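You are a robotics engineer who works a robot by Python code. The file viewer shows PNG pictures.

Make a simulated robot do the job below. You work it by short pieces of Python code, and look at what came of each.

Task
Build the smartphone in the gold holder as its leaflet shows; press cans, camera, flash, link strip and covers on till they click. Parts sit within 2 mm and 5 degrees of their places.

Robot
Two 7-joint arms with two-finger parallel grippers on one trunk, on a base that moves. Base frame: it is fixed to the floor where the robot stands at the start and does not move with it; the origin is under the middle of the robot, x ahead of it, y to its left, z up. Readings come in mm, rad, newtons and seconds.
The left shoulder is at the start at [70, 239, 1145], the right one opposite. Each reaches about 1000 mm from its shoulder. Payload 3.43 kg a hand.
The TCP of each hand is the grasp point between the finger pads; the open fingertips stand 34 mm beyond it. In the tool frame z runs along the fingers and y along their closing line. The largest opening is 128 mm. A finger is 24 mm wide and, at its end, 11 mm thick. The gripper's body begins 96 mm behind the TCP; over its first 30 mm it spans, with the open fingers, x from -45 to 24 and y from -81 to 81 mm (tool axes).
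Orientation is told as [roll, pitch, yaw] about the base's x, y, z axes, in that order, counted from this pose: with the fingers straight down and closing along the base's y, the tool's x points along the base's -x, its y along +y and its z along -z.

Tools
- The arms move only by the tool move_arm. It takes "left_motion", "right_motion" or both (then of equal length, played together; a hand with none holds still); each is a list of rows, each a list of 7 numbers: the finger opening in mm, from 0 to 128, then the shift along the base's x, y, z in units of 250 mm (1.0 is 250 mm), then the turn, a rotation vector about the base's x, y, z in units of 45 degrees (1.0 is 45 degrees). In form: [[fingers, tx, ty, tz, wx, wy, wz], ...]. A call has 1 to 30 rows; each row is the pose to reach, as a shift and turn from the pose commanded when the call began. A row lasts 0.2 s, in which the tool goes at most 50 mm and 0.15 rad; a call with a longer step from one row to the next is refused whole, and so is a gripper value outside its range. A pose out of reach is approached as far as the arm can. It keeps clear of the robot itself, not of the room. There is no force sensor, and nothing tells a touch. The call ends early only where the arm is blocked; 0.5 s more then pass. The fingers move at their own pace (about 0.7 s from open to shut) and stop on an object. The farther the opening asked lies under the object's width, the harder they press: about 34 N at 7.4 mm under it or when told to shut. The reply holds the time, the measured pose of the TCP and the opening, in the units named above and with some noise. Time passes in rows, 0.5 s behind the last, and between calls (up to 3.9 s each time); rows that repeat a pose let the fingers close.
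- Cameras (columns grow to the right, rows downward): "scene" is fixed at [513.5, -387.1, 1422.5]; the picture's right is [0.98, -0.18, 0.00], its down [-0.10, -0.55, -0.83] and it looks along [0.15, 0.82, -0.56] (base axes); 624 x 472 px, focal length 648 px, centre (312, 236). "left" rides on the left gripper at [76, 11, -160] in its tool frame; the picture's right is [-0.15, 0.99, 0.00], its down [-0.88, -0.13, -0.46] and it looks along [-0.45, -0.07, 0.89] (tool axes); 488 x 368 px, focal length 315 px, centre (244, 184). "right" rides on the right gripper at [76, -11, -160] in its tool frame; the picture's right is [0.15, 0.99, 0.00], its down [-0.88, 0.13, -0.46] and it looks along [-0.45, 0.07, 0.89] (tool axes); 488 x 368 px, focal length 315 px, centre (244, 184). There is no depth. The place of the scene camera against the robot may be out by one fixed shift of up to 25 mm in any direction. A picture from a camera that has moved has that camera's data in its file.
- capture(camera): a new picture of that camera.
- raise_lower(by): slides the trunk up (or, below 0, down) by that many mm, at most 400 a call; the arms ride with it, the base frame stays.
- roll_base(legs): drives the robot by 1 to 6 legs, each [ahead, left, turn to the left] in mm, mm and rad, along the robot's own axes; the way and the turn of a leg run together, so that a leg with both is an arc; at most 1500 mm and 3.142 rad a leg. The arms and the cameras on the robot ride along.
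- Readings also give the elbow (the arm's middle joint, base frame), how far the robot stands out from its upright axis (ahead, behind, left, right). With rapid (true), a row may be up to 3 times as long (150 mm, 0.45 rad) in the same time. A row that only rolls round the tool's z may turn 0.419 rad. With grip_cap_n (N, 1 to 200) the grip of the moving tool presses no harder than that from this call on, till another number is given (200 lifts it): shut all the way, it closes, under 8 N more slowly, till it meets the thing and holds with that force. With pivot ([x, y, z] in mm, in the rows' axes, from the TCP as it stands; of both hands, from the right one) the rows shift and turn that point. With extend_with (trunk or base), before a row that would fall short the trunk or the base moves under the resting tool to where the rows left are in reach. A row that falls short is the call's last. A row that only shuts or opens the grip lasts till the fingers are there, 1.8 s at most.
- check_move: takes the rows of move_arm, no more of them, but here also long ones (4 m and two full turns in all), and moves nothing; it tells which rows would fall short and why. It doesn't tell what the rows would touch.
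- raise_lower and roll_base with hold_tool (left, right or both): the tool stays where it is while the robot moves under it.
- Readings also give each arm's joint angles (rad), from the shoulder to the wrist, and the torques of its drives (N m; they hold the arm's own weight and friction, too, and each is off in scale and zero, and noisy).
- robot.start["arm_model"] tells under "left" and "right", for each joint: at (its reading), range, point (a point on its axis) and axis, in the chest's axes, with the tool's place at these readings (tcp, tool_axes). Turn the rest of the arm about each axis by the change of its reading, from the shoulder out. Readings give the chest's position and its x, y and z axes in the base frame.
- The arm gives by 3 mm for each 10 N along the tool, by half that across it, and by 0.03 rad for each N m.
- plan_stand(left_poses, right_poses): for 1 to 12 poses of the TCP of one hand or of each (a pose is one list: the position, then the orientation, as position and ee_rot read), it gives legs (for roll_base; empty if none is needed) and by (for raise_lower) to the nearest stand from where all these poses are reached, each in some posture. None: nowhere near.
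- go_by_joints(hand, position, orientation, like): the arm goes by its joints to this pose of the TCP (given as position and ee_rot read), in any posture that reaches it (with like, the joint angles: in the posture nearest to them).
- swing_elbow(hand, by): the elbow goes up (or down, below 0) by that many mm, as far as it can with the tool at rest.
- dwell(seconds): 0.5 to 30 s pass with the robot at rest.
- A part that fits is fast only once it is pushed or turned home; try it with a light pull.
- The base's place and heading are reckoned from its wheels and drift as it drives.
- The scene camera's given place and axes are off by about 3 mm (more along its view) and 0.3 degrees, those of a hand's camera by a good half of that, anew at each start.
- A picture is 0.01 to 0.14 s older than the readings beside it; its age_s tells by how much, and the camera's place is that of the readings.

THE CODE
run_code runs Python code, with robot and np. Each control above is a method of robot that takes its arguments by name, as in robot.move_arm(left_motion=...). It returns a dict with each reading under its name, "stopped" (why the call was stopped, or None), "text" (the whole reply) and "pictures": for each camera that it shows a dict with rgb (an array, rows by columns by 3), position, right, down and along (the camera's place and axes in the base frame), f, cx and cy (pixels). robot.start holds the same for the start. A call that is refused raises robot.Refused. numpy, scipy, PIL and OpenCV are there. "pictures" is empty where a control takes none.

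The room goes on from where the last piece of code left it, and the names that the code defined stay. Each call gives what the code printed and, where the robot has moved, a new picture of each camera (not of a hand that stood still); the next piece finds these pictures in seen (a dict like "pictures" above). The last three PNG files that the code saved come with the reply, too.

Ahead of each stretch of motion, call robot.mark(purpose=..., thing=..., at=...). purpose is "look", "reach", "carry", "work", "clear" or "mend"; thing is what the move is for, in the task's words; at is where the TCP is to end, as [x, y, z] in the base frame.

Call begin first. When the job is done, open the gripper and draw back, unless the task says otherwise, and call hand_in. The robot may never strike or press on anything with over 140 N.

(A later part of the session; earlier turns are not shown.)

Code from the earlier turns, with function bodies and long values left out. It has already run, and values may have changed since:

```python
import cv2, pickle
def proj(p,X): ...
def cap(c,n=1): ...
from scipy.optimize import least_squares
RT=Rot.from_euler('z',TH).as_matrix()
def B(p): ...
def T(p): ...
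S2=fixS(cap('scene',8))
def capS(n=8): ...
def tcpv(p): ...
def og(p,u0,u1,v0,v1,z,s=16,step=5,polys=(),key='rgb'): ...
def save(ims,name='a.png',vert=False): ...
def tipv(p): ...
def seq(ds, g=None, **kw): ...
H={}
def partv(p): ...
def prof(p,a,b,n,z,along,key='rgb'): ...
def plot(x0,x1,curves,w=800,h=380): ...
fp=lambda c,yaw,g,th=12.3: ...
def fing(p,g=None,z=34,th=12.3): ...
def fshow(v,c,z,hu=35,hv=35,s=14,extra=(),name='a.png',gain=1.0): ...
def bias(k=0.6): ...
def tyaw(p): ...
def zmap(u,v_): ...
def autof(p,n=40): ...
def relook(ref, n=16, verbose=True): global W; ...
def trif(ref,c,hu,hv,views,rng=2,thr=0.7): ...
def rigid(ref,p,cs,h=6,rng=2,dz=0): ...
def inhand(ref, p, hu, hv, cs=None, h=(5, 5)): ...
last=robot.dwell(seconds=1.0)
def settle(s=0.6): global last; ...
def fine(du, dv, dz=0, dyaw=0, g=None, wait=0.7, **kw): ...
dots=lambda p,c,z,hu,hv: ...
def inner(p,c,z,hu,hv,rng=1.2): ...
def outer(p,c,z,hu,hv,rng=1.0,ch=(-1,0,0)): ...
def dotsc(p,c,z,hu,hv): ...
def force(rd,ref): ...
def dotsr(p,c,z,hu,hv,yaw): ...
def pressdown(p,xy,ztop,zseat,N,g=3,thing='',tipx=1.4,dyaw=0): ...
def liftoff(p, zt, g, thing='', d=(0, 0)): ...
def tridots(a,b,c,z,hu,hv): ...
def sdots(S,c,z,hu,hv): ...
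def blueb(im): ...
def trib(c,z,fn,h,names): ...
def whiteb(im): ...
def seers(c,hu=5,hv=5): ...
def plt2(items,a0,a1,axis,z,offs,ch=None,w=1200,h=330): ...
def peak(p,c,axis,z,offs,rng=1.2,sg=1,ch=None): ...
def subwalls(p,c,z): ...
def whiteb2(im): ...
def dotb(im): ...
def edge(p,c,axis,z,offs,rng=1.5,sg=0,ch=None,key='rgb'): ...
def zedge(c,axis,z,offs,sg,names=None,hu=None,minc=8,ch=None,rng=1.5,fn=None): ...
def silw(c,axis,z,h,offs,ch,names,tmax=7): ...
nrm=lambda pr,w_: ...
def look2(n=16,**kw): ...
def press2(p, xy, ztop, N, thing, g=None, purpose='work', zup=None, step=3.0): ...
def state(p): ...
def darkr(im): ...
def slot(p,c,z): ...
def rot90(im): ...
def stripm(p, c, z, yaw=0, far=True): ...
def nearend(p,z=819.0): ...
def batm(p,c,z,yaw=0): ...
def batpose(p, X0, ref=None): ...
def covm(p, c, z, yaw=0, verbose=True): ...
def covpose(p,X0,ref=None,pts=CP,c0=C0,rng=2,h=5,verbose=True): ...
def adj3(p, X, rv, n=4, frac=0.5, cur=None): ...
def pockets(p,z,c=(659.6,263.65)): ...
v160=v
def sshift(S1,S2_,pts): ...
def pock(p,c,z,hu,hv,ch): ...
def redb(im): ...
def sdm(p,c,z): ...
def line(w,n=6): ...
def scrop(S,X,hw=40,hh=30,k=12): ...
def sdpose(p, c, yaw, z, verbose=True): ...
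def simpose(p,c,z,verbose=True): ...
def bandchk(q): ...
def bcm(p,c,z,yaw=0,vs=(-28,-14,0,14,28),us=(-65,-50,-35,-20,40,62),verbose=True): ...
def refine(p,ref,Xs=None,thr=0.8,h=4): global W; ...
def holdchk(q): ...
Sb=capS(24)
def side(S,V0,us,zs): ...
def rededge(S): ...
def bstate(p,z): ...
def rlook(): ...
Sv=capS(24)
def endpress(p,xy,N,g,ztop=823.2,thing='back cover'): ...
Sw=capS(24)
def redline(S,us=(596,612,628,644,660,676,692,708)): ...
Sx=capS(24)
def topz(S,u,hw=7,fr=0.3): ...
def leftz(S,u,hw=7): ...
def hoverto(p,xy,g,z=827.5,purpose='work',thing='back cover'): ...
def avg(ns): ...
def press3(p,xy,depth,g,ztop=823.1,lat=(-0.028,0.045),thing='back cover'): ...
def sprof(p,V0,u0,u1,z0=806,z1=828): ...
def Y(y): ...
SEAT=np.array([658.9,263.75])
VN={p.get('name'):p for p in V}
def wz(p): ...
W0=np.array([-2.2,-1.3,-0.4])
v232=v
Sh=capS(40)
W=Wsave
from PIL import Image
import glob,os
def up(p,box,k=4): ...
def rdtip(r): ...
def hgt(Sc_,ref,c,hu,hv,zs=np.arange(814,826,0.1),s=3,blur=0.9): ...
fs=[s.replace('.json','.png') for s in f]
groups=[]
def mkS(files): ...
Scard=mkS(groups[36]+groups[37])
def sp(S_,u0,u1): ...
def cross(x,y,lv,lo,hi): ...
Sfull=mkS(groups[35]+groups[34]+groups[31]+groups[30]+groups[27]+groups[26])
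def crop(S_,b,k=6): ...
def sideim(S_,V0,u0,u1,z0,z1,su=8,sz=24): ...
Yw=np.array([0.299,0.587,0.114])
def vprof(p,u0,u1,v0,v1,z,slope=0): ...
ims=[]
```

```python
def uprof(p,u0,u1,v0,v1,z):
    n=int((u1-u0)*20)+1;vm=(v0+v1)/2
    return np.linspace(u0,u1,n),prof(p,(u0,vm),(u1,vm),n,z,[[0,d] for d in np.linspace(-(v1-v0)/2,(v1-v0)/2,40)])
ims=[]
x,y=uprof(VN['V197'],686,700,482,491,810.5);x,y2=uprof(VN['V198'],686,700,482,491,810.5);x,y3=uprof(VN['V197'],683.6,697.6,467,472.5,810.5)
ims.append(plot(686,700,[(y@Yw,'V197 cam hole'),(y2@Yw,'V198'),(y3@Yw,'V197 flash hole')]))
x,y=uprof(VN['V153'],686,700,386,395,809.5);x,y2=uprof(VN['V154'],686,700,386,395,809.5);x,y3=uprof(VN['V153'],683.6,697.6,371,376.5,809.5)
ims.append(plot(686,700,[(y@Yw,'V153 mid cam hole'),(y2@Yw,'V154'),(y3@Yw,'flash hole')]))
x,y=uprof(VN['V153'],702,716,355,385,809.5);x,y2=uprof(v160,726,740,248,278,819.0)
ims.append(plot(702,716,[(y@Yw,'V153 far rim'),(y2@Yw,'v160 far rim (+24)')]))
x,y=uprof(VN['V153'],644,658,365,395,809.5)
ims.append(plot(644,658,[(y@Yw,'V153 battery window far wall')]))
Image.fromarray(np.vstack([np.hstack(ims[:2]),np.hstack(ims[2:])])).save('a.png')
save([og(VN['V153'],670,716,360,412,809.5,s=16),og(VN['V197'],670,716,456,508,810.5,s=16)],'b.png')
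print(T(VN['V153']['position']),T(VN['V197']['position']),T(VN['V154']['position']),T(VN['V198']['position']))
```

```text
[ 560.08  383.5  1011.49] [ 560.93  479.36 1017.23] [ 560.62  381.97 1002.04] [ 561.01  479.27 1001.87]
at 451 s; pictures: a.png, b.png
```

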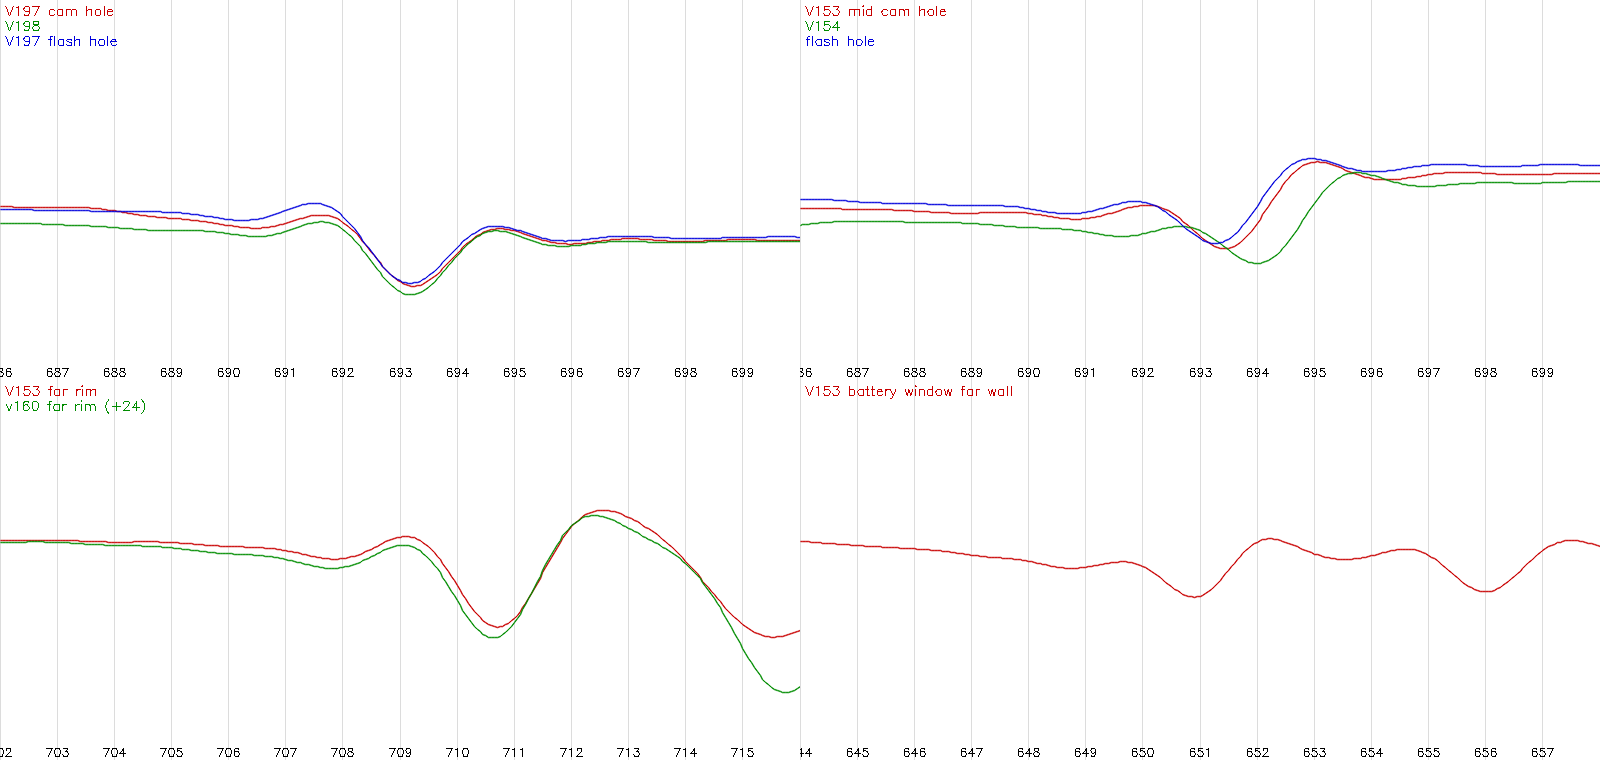

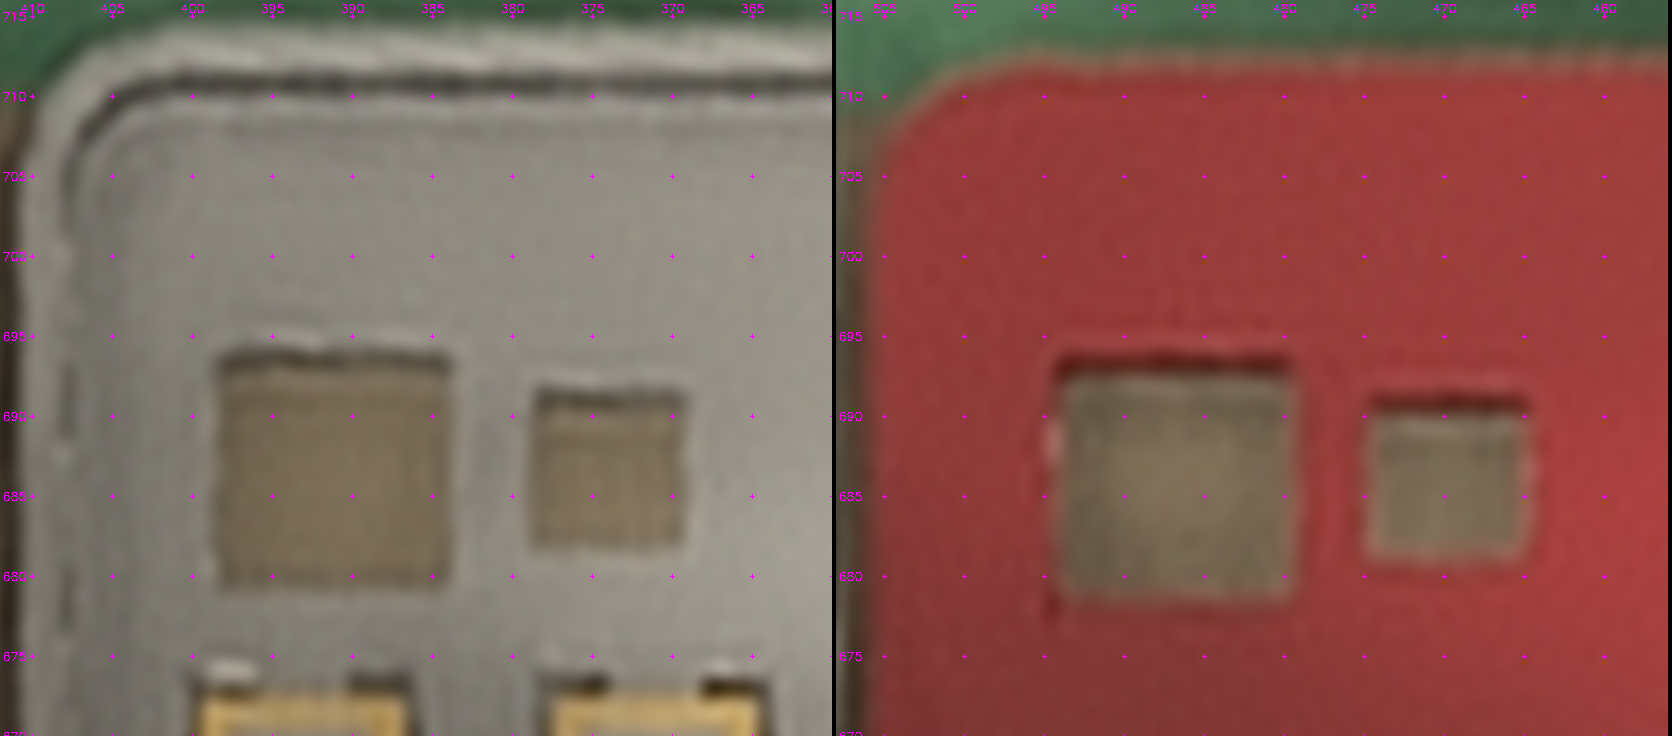

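```python
from scipy.special import erf
def efit(x,y,x0,hw,sig,sharp=True):
    m=abs(x-x0)<hw;x=x[m];y=y[m]
    def mod(q):
        e=lambda s:0.5*(1+erf((x-q[0])/(s*2**.5)))
        return q[1]+(q[2]-q[1])*((1+q[4])*e(q[3])-q[4]*e(q[3]*1.8))
    r=least_squares(lambda q:np.r_[mod(q)-y,(q[4]-0.5)*8],[x0,y[0],y[-1],sig,0.5]);return r.x
def show(n,p,u0,u1,x0,z,hw,sig,w=Yw):
    x,y=vprof(p,u0,u1,x0-8,x0+8,z);q=efit(x,y@np.array(w),x0,hw,sig);print('%-28s'%n,np.round(q,2));return q[0]
RG=[1,-1,0]
print('pad1');a=show('scene near',Sx,590,625,341.3,808.5,4.5,1.3);show('scene near Sfull',Sfull,590,625,341.3,808.5,4.5,1.3);show('scene far',Sx,590,625,400,808.5,4.5,1.3)
show('V197 near',VN['V197'],590,625,342,808.5,1.5,.5);show('V197 far',VN['V197'],590,625,400.1,808.5,1.2,.5);show('v232 near',v232,590,625,341.7,808.5,1.0,.5);show('v232 far',v232,590,625,400.1,808.5,1.5,.5)
print('pad2');show('scene near',Sx,590,625,437.4,808.5,5,1.3);show('scene far',Sx,590,625,495,808.5,3,1.3)
print('back cover on stand')
for u0,u1 in((575,615),(615,655),(655,695)):
    show('scene near Y',Sfull,u0,u1,427.3,810.5,4.5,1.3);show('scene near RG',Sfull,u0,u1,426,810.5,7,2,RG);show('scene far RG',Sfull,u0,u1,506,810.5,7,2,RG)
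    show('V197 near RG',VN['V197'],u0,u1,428,810.5,3,.7,RG);show('V197 far RG',VN['V197'],u0,u1,506,810.5,3,.7,RG);show('V153 near RG',VN['V153'],u0,u1,428,810.5,3,.7,RG);show('V153 far RG',VN['V153'],u0,u1,506,810.5,3,.7,RG)
```

```text
pad1
scene near                   [341.45  57.47 150.18   1.73   0.68]
scene near Sfull             [341.43  56.62 151.89   1.73   0.68]
scene far                    [399.89 142.3  123.32   1.73   0.52]
V197 near                    [342.23 134.4  166.98   0.49   0.75]
V197 far                     [400.16 164.38  40.57   0.55   0.6 ]
v232 near                    [341.7   41.63 164.3    0.51   0.58]
v232 far                     [399.99 157.88 130.99   0.36   0.95]
pad2
scene near                   [437.62  60.98 142.87   1.97   0.45]
scene far                    [494.12 133.23 123.56   0.92   1.01]
back cover on stand
scene near Y                 [427.23  47.1   96.88   1.87   0.63]
scene near RG                [425.9   17.99 111.1    3.99   0.49]
scene far RG                 [506.16 105.21  10.63   4.43   0.49]
V197 near RG                 [427.9   16.9  120.95   0.76   0.16]
V197 far RG                  [505.99 124.09  -4.08   0.69  -0.47]
V153 near RG                 [428.02  12.78 126.63   0.71   0.13]
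V153 far RG                  [506.65 119.91  33.89   0.68   0.04]
scene near Y                 [427.37  45.03  95.15   1.97   0.56]
scene near RG                [426.03  18.85 108.81   3.95   0.5 ]
scene far RG                 [506.46 104.05  10.7    4.56   0.51]
V197 near RG                 [427.94  13.65  97.41   0.84   0.15]
V197 far RG                  [506.   113.79  -1.53   0.76  -0.37]
V153 near RG                 [428.25   3.96  44.87   0.99   0.31]
V153 far RG                  [506.71 110.6   37.58   0.78   0.11]
scene near Y                 [427.78  43.93  88.47   2.05   0.49]
scene near RG                [426.39  17.32  96.1    4.05   0.52]
scene far RG                 [506.8   95.38  11.95   4.4    0.56]
V197 near RG                 [427.83  15.36 104.66   0.92   0.25]
V197 far RG                  [506.09  78.25   1.23   1.04   0.05]
V153 near RG                 [427.3    4.84   7.58   0.52   0.65]
V153 far RG                  [506.65  90.56  41.12   0.87   0.28]
at 451 s; pictures: none, as the robot has not moved
```

```python
allg=[];prev=None
Smid=mkS([s for s in fs if 2500<int(os.path.basename(s).split('_')[0])<2886])
save([crop(Smid,(170,170,330,280),5),crop(S2,(170,170,330,280),5)],'a.png')
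ims=[]
for (u0,u1) in((580,612),(624,646)):
    cur=[]
    for n,p in(('S2',S2),('V153',VN['V153'])):
        x,y=vprof(p,u0,u1,322,340,810.5);cur.append((y@Yw,n))
    ims.append(plot(322,340,cur))
for (u0,u1) in((604,636),(648,670)):
    cur=[]
    for n,p in(('Scard',Scard),('v160',v160),('Sv',Sv),('Sx',Sx),('V227',VN['V227'])):
        x,y=vprof(p,u0,u1,216,234,820.);cur.append((y@Yw,n))
    ims.append(plot(216,234,cur))
Image.fromarray(np.vstack([np.hstack(ims[:2]),np.hstack(ims[2:])])).save('b.png')
print('mid on stand (z 810.5)')
show('S2 rim',S2,580,612,334,810.5,4,1.3);show('S2 rim2',S2,660,690,334,810.5,4,1.3);show('S2 notch',S2,624,646,331,810.5,4,1.3)
show('V153 rim',VN['V153'],580,612,331.7,810.5,1.3,.5);show('V153 rim2',VN['V153'],665,690,331.7,810.5,1.3,.5)
print('mid on phone (z 820)')
show('Scard rim',Scard,604,636,225.7,820,4,1.3);show('Scard rim2',Scard,682,712,225.7,820,4,1.3);show('Scard notch',Scard,648,670,223.3,820,4,1.3)
show('v160 rim',v160,604,636,224.6,820,1.3,.5);show('v160 rim2',v160,690,712,224.6,820,1.3,.5)
```

```text
mid on stand (z 810.5)
S2 rim                       [332.6   65.5  170.81   2.03   1.44]
S2 rim2                      [332.99  72.31 168.98   2.03   1.11]
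S2 notch                     [330.15  54.86 172.56   1.88   1.31]
V153 rim                     [331.38  90.41 193.38   0.45   0.39]
V153 rim2                    [331.4   76.76 168.08   0.64   0.39]
mid on phone (z 820)
Scard rim                    [225.12  82.76 179.7    1.94   1.26]
Scard rim2                   [225.41  70.03 178.29   2.13   0.85]
Scard notch                  [222.84  51.99 178.8    1.87   1.28]
v160 rim                     [225.68 172.18 221.63   1.59   0.51]
v160 rim2                    [224.22 113.62 167.54   0.67   0.46]
at 451 s; pictures: a.png, b.png
```

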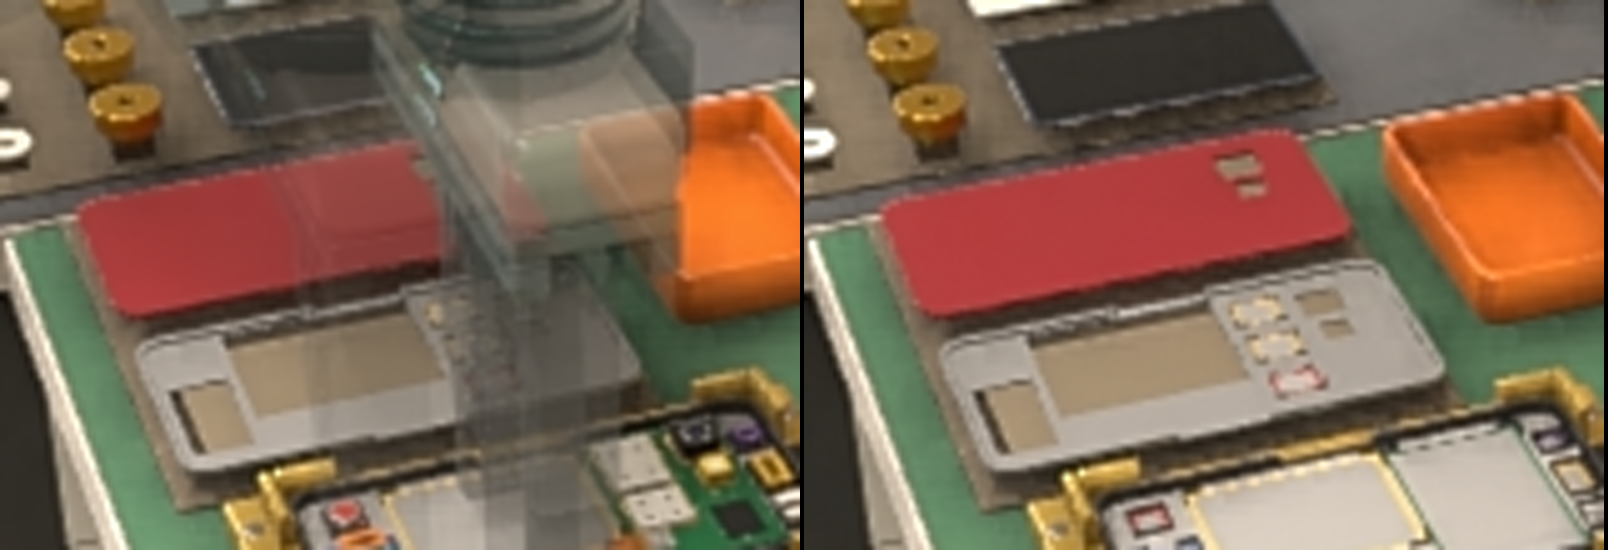

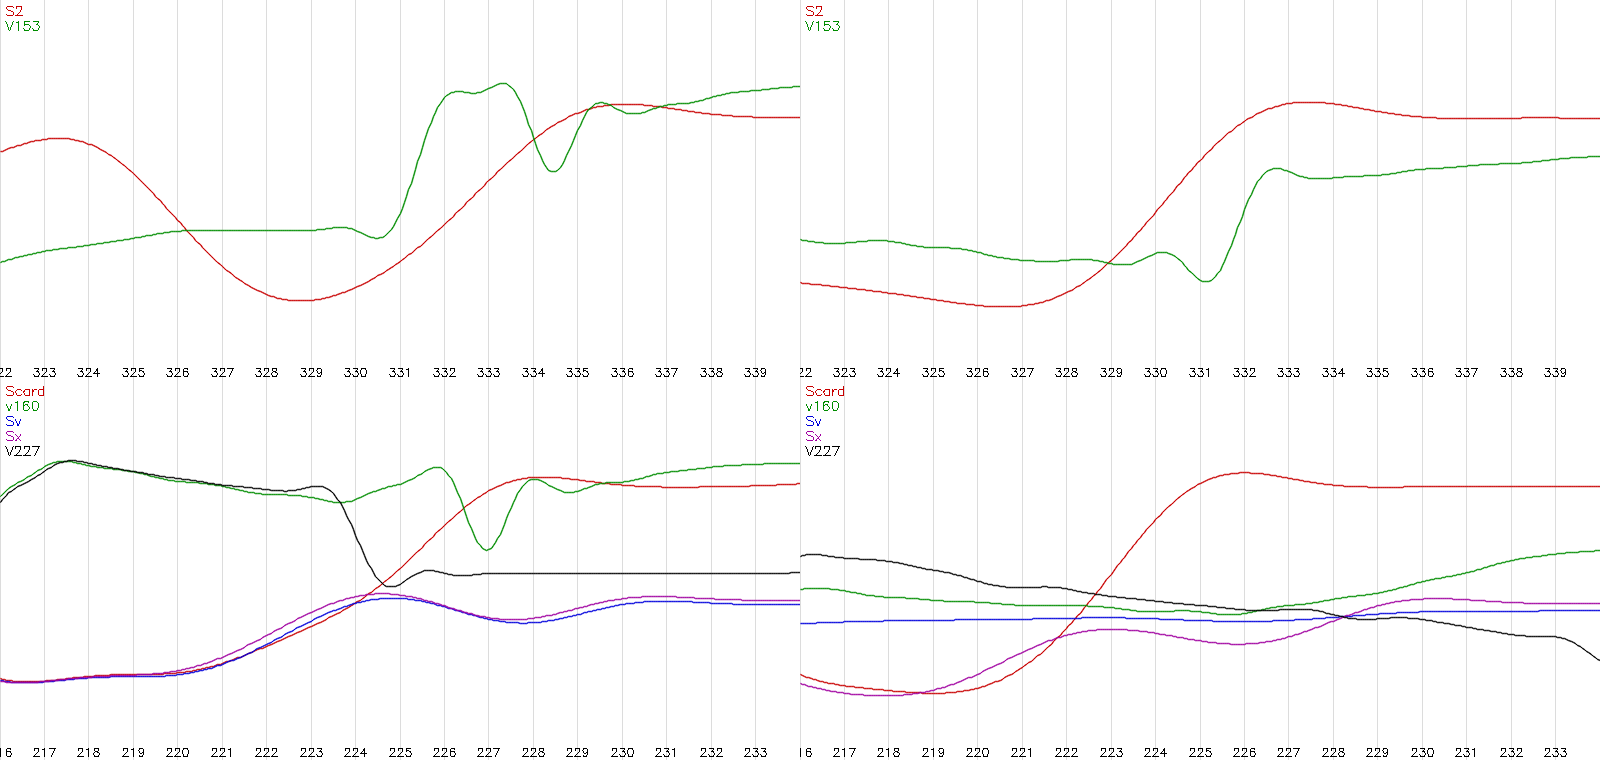

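```python
t=tipv(v232);print(t,W,W0,SEAT)
d=np.array([-0.65,-0.7])+bias()[:2]
robot.mark(purpose='mend',thing='back cover',at=B(tcpv(v232)+[-0.65,-0.7,-0.6]).tolist())
r=seq([[d[0]*.2,d[1]*.2,3],[d[0]*.5,d[1]*.5,8],[d[0]*.8,d[1]*.8,10],[d[0],d[1],7],[d[0],d[1],2.5],[d[0],d[1],-0.6]],grip_cap_n=10);settle(0.5)
v234=rlook();bstate(v234,partv(v234)[0][2]);print(partv(v234))
S=capS(12);print(rededge(S),rededge(Sh),rededge(Sv))
```

```text
[659.18 264.33 824.24] [-1.97 -0.53 -0.37] [-2.2 -1.3 -0.4] [658.9  263.75]
V234 tip [658.54 262.93 823.78] W [-2.12 -1.69 -0.23] n 17 med err 0.19 shift [-0.16  0.09 -0.13]
V234 centre 659.13 263.20 width 77.98 yaw 0.01 holes V 283.18 266.22 flN 705.33
(array([658.7 , 263.02, 826.8 ]), array([-0.02, -0.04, -0.04]))
[306.1, 226.6, 226.5] [306.9, 228.0, 227.9] [302.7, 223.7, 223.6]
at 453 s; pictures: scene
```

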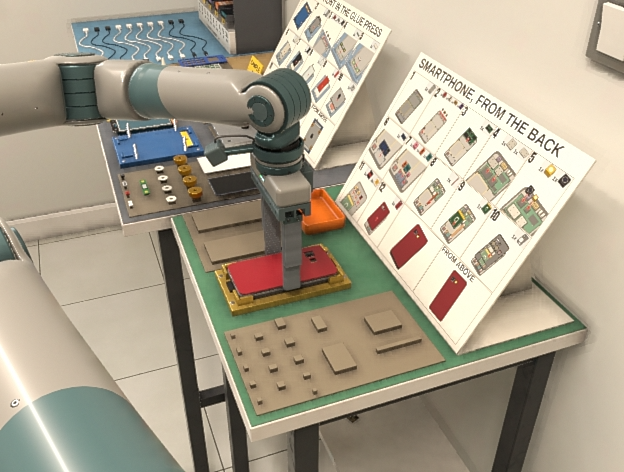

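```python
d=np.array([0.0,0.62])+bias()[:2];print(d)
robot.mark(purpose='carry',thing='back cover',at=B(tcpv(v234)+[0,0.6,-2.0]).tolist())
r=seq([[d[0],d[1],-0.6],[d[0],d[1],-1.95]],grip_cap_n=10);settle(0.5)
v235=rlook();bstate(v235,partv(v235)[0][2]);print(partv(v235))
S=capS(12);print(rededge(S),rededge(Sv))
```

```text
[0.05 0.38]
V235 tip [659.22 263.75 821.37] W [-1.42 -1.25 -0.69] n 14 med err 0.12 shift [0.14 0.34 0.26]
V235 centre 659.90 264.00 width 78.02 yaw -0.04 holes V 283.95 266.83 flN 705.67
(array([659.38, 263.84, 824.39]), array([-0.04,  0.09, -0.06]))
[304.5, 224.9, 225.2] [302.7, 223.7, 223.6]
at 454 s; pictures: scene
```

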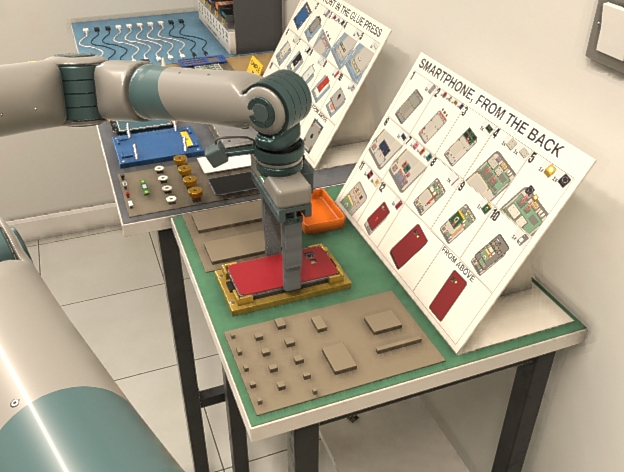

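```python
bstate(VN['V227'],823.2)
d=np.array([-0.55,-0.15])+bias()[:2];print(d)
robot.mark(purpose='carry',thing='back cover',at=B(tcpv(v235)+[-0.5,-0.15,0]).tolist())
r=seq([[d[0]*.6,d[1]*.6,0,74.5],[d[0],d[1],0,74.5],[d[0],d[1],0,83]],grip_cap_n=10);settle(0.5)
Hkeep=H;H=None
v236=rlook();bstate(v236,824.3);bstate(v236,823.2)
Sp1=capS(16);print(rededge(Sp1),rededge(Sv),last['left_finger_gap'])
```

```text
V227 centre 658.46 263.85 width 77.87 yaw -0.06 holes V 283.76 266.71 flN 704.64
[-0.08 -0.12]
V236 tip [659.02 263.67 821.68] W [-1.51 -1.17 -0.38] n 15 med err 0.09 shift [0.01 0.25 0.16]
V236 centre 658.39 263.73 width 77.99 yaw -0.02 holes V 283.73 266.66 flN 704.67
V236 centre 658.36 263.66 width 78.43 yaw -0.02 holes V 283.77 266.61 flN 705.37
[304.0, 224.7, 225.1] [302.7, 223.7, 223.6] 83.3
at 456 s; pictures: scene, left
```

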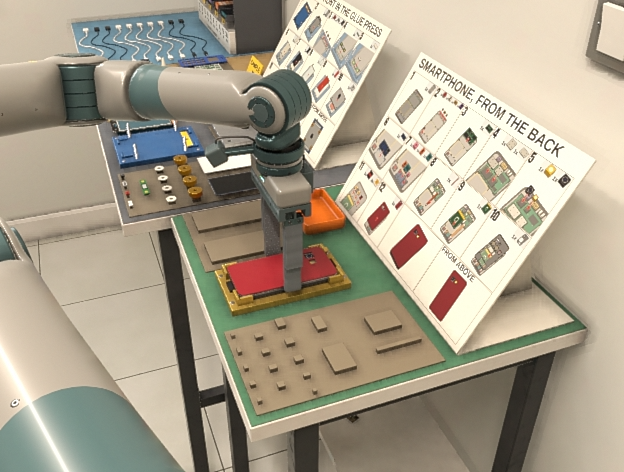

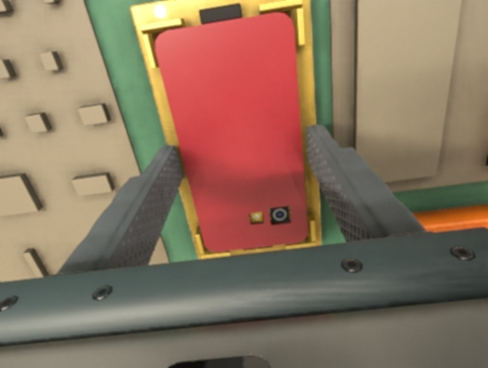

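```python
t=tipv(v236);d=np.array([658.9,263.75])-t[:2]+bias()[:2];print(d)
base=t[2]-bias()[2]
rows=[[0,0,3.5,83],[d[0]*.5,d[1]*.5,6.5,83],[d[0],d[1],7.3,83],[d[0],d[1],7.3,46]]
for z in(827.0,825.0,822.5,819.5,816.5,813.5,811.5):
    e=max(0,823.5-z);rows.append([d[0]-0.028*e,d[1]+0.045*e,z-base,46])
robot.mark(purpose='work',thing='back cover',at=B(np.array([658.9,263.75,823.5+34])).tolist())
r=seq(rows,grip_cap_n=200);settle(0.5)
v237=rlook();bstate(v237,823.1)
Sp2=capS(16);print(rededge(Sp2),'seat',rededge(Sv),'proud',rededge(Sp1));print(force(v237['r'],v236['r']))
```

```text
[0.29 0.16]
V237 tip [658.93 263.67 823.56] W [-1.71 -1.89 11.67] n 15 med err 0.10 shift [-0.15  0.1   0.28]
Traceback (most recent call last):
  File "code344", line 8, in <module>
    v237=rlook();bstate(v237,823.1)
                 ~~~~~~^^^^^^^^^^^^
  File "code287", line 5, in bstate
    print(p['name'],'centre %.2f %.2f'%(m['near']+77.05,(m['left']+m['right'])/2),'width %.2f'%(m['left']-m['right']),'yaw %.2f'%yaw,'holes V %.2f %.2f'%((m['camL']+m['camR'])/2,(m['flL']+m['flR'])/2),'flN %.2f'%m['flN'])
                                                                                                                                                           ~^^^^^^^^
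KeyError: 'camL'
at 459 s; pictures: scene, left
```

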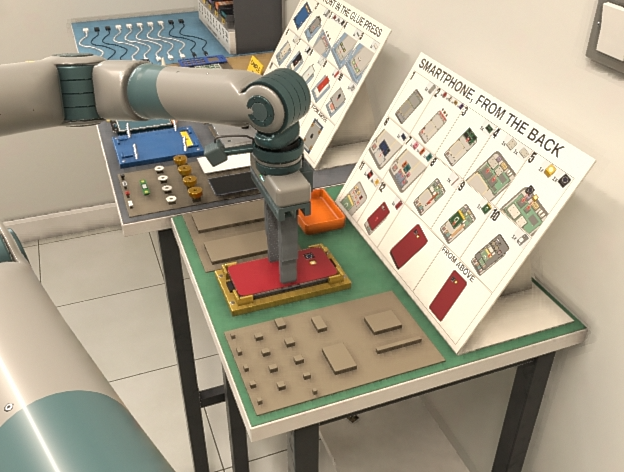

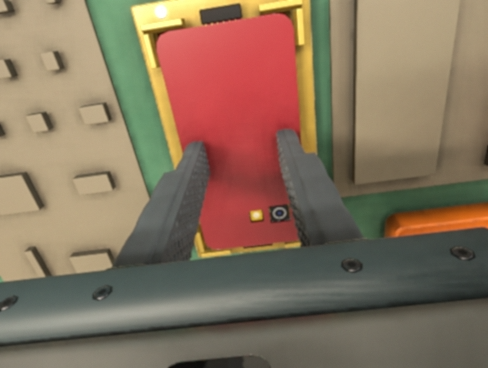

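```python
Sp2=capS(16);print(rededge(Sp2),'seat',rededge(Sv),'proud',rededge(Sp1));print(force(v237['r'],v236['r']))
save([sideim(Sp1,224.75,574,744,815,828),sideim(Sp2,224.75,574,744,815,828)],'a.png',vert=True)
```

```text
[302.5, 223.5, 223.6] seat [302.7, 223.7, 223.6] proud [304.0, 224.7, 225.1]
Traceback (most recent call last):
  File "code345", line 1, in <module>
    Sp2=capS(16);print(rededge(Sp2),'seat',rededge(Sv),'proud',rededge(Sp1));print(force(v237['r'],v236['r']))
                                                                                         ~~~~^^^^^
KeyError: 'r'
at 459 s; pictures: none, as the robot has not moved
```

```python
robot.mark(purpose='clear',thing='back cover',at=B(tcpv(v237)+[-50,0,130]).tolist())
rows=[[0,0,6,46],[0,0,14,46],[0,0,26,46],[-3,0,46,46],[-12,0,72,70],[-25,0,100,95],[-38,0,123,100],[-47,0,137,100],[-50,0,142,100]]
r=seq(rows,grip_cap_n=200);settle(0.6)
Sp3=capS(24);print(rededge(Sp3),'seat',rededge(Sv),'proud',rededge(Sp1))
save([sideim(Sp1,224.75,574,744,815,828),sideim(Sp3,224.75,574,744,815,828)],'a.png',vert=True)
pf=cap('left',12);up(pf,(0,0,488,368),3).save('b.png')
Image.fromarray(crop(Sp3,(160,150,480,450),4)).save('c.png')
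```

```text
[302.7, 223.6, 223.7] seat [302.7, 223.7, 223.6] proud [304.0, 224.7, 225.1]
at 462 s; pictures: scene, left, a.png, b.png, c.png
```

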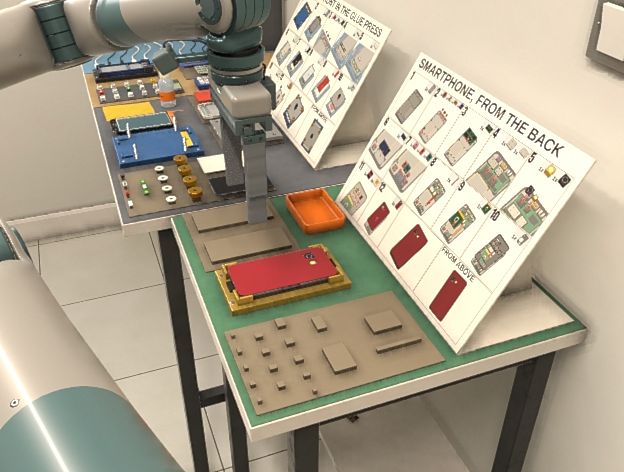

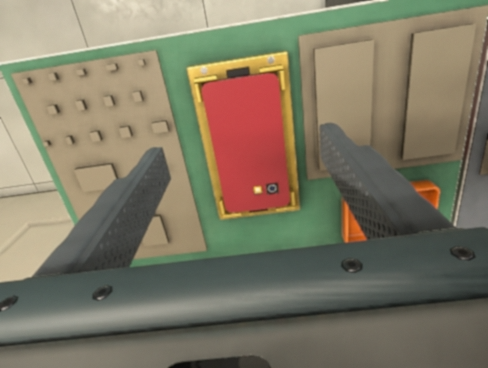

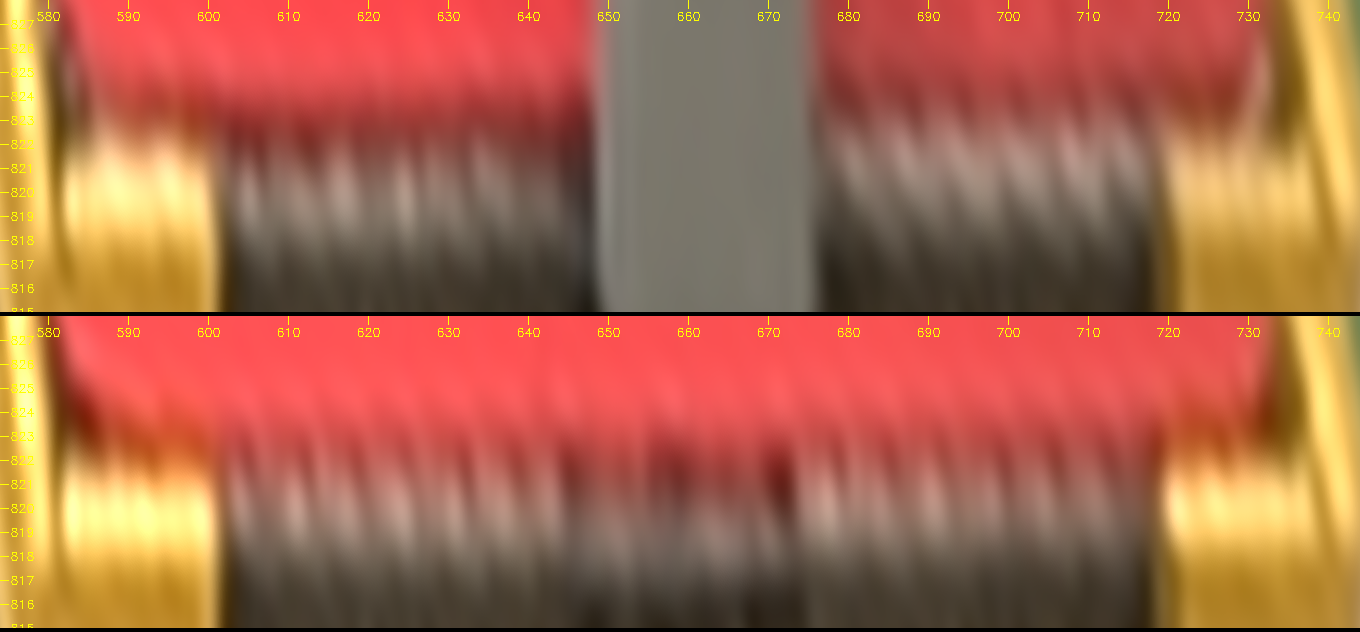

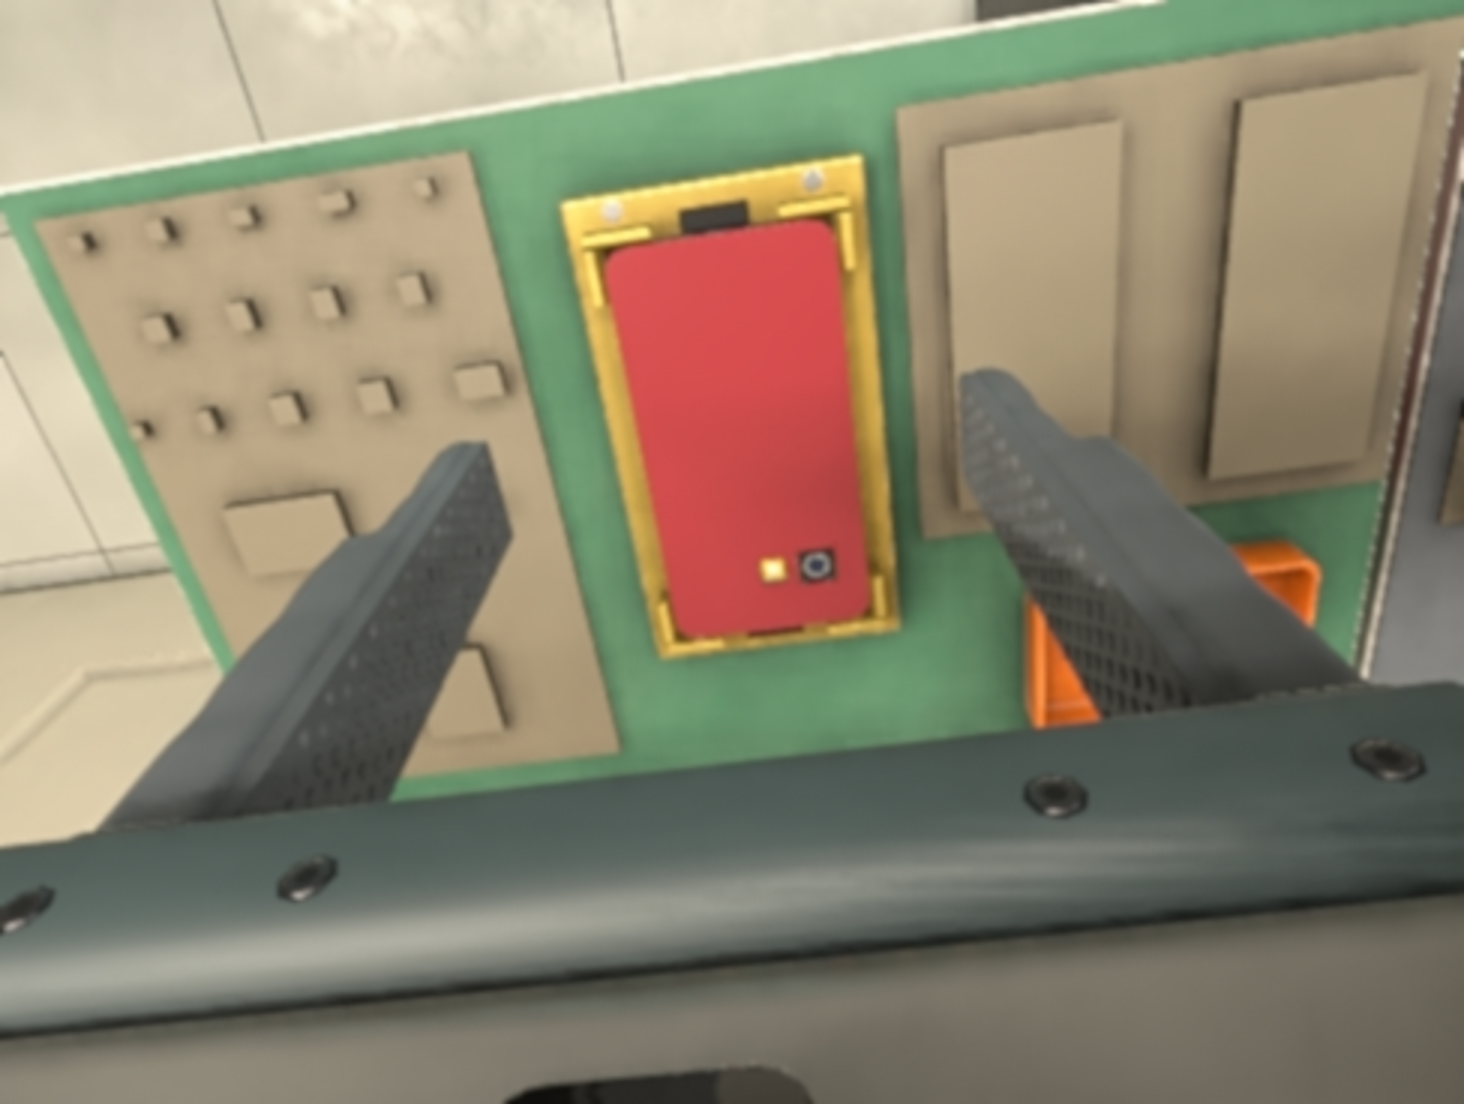

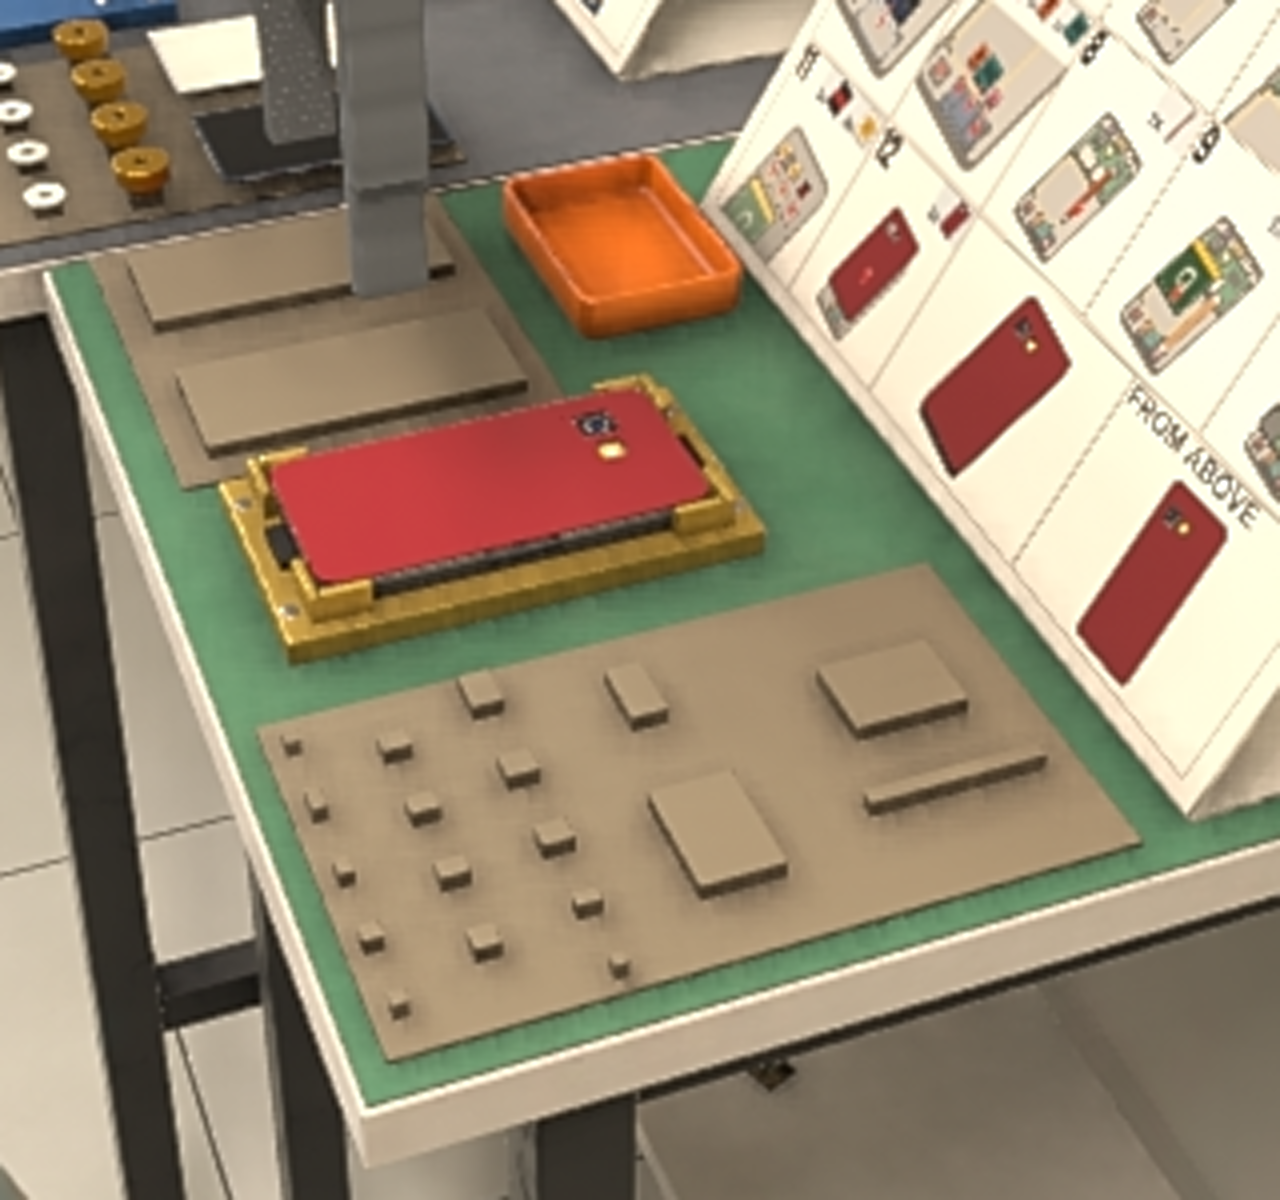

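```python
st=robot.start['pictures']['scene']
save([crop(st,(0,0,624,472),1.5),crop(Sp3,(0,0,624,472),1.5)],'a.png')
save([crop(st,(320,390,390,450),10),crop(Sp3,(320,390,390,450),10)],'b.png')
print(rededge(Sb),rededge(Sp3),last['left_finger_gap'],np.round(rdtip(last),0))
```

```text
[302.7, 223.6, 223.6] [302.7, 223.6, 223.7] 100.1 [611. 265. 954.]
at 462 s; pictures: a.png, b.png
```

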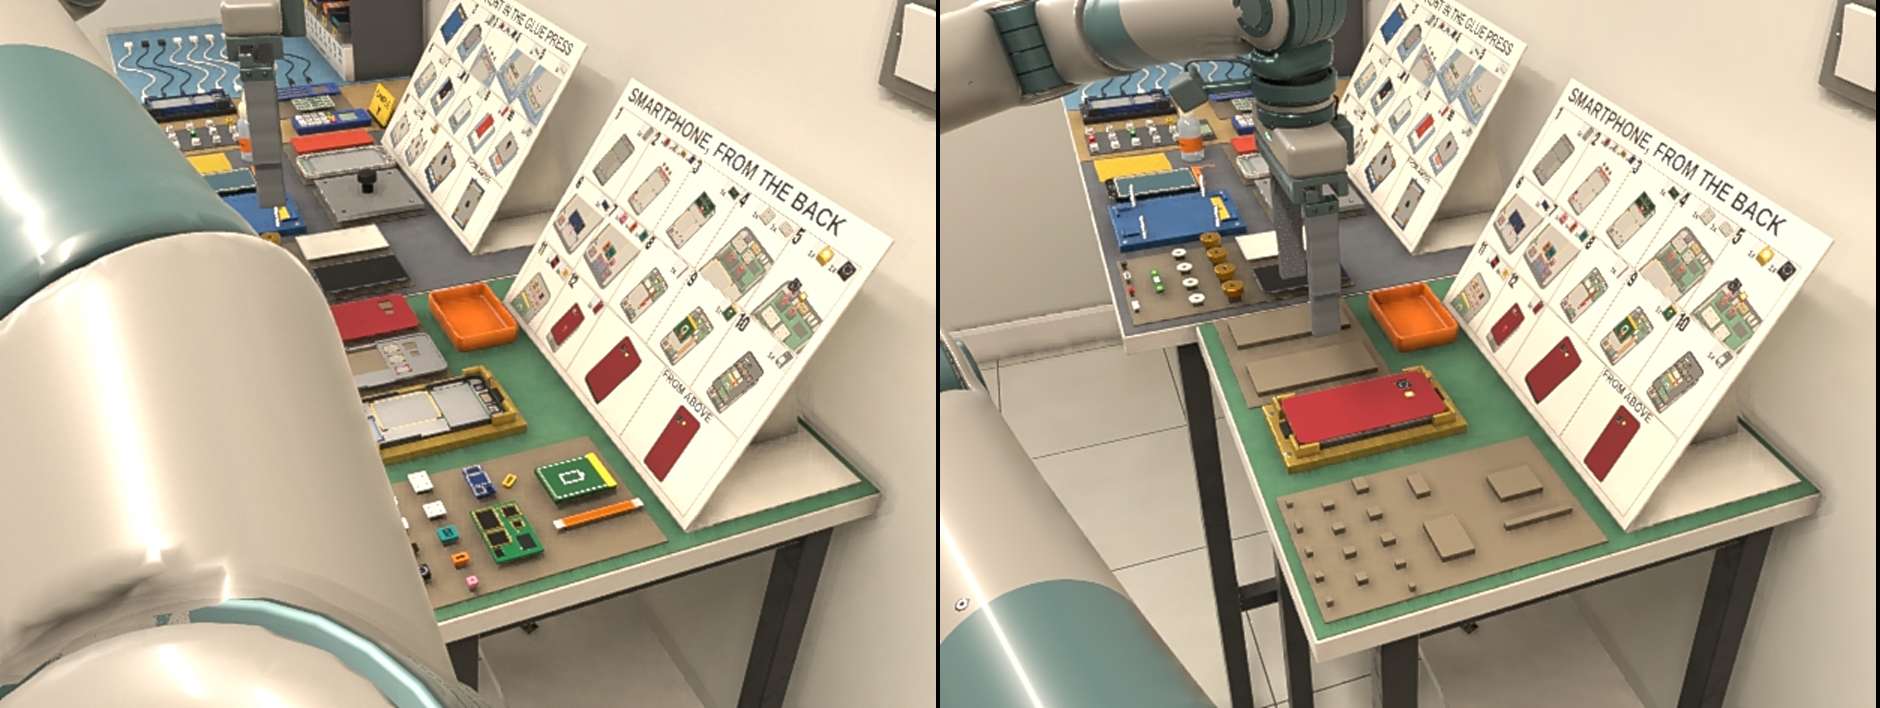

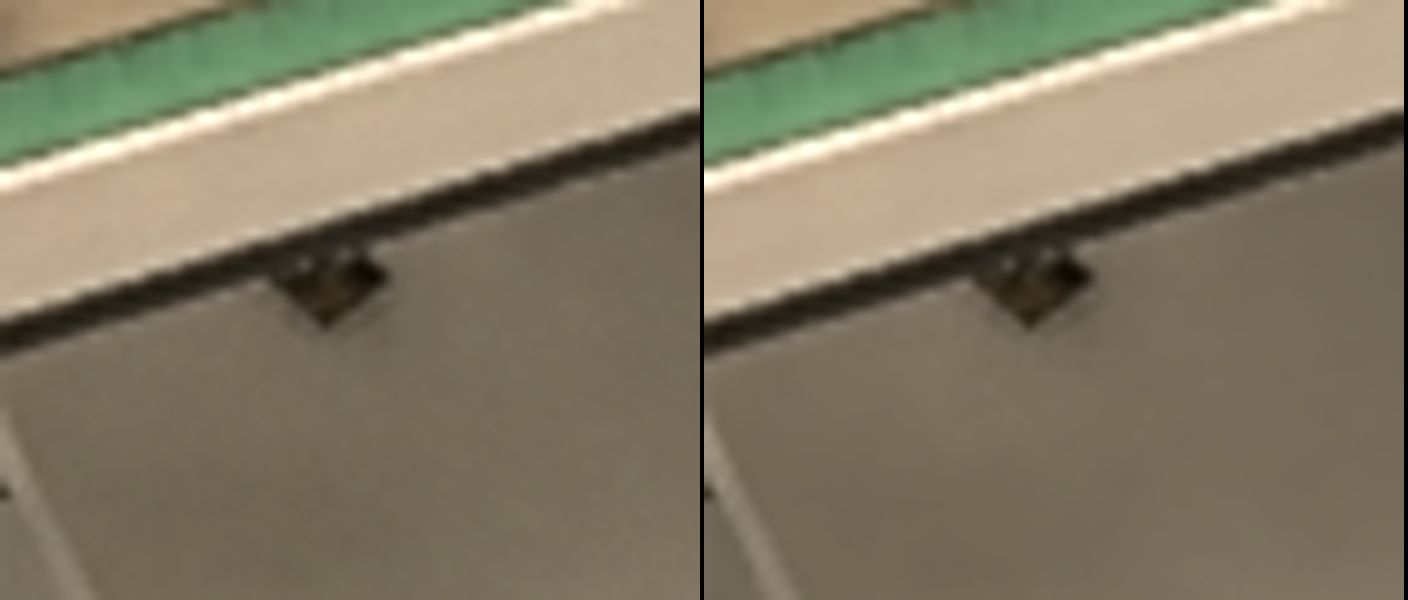

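Request:
hand_in()

```text
Handed in.
```

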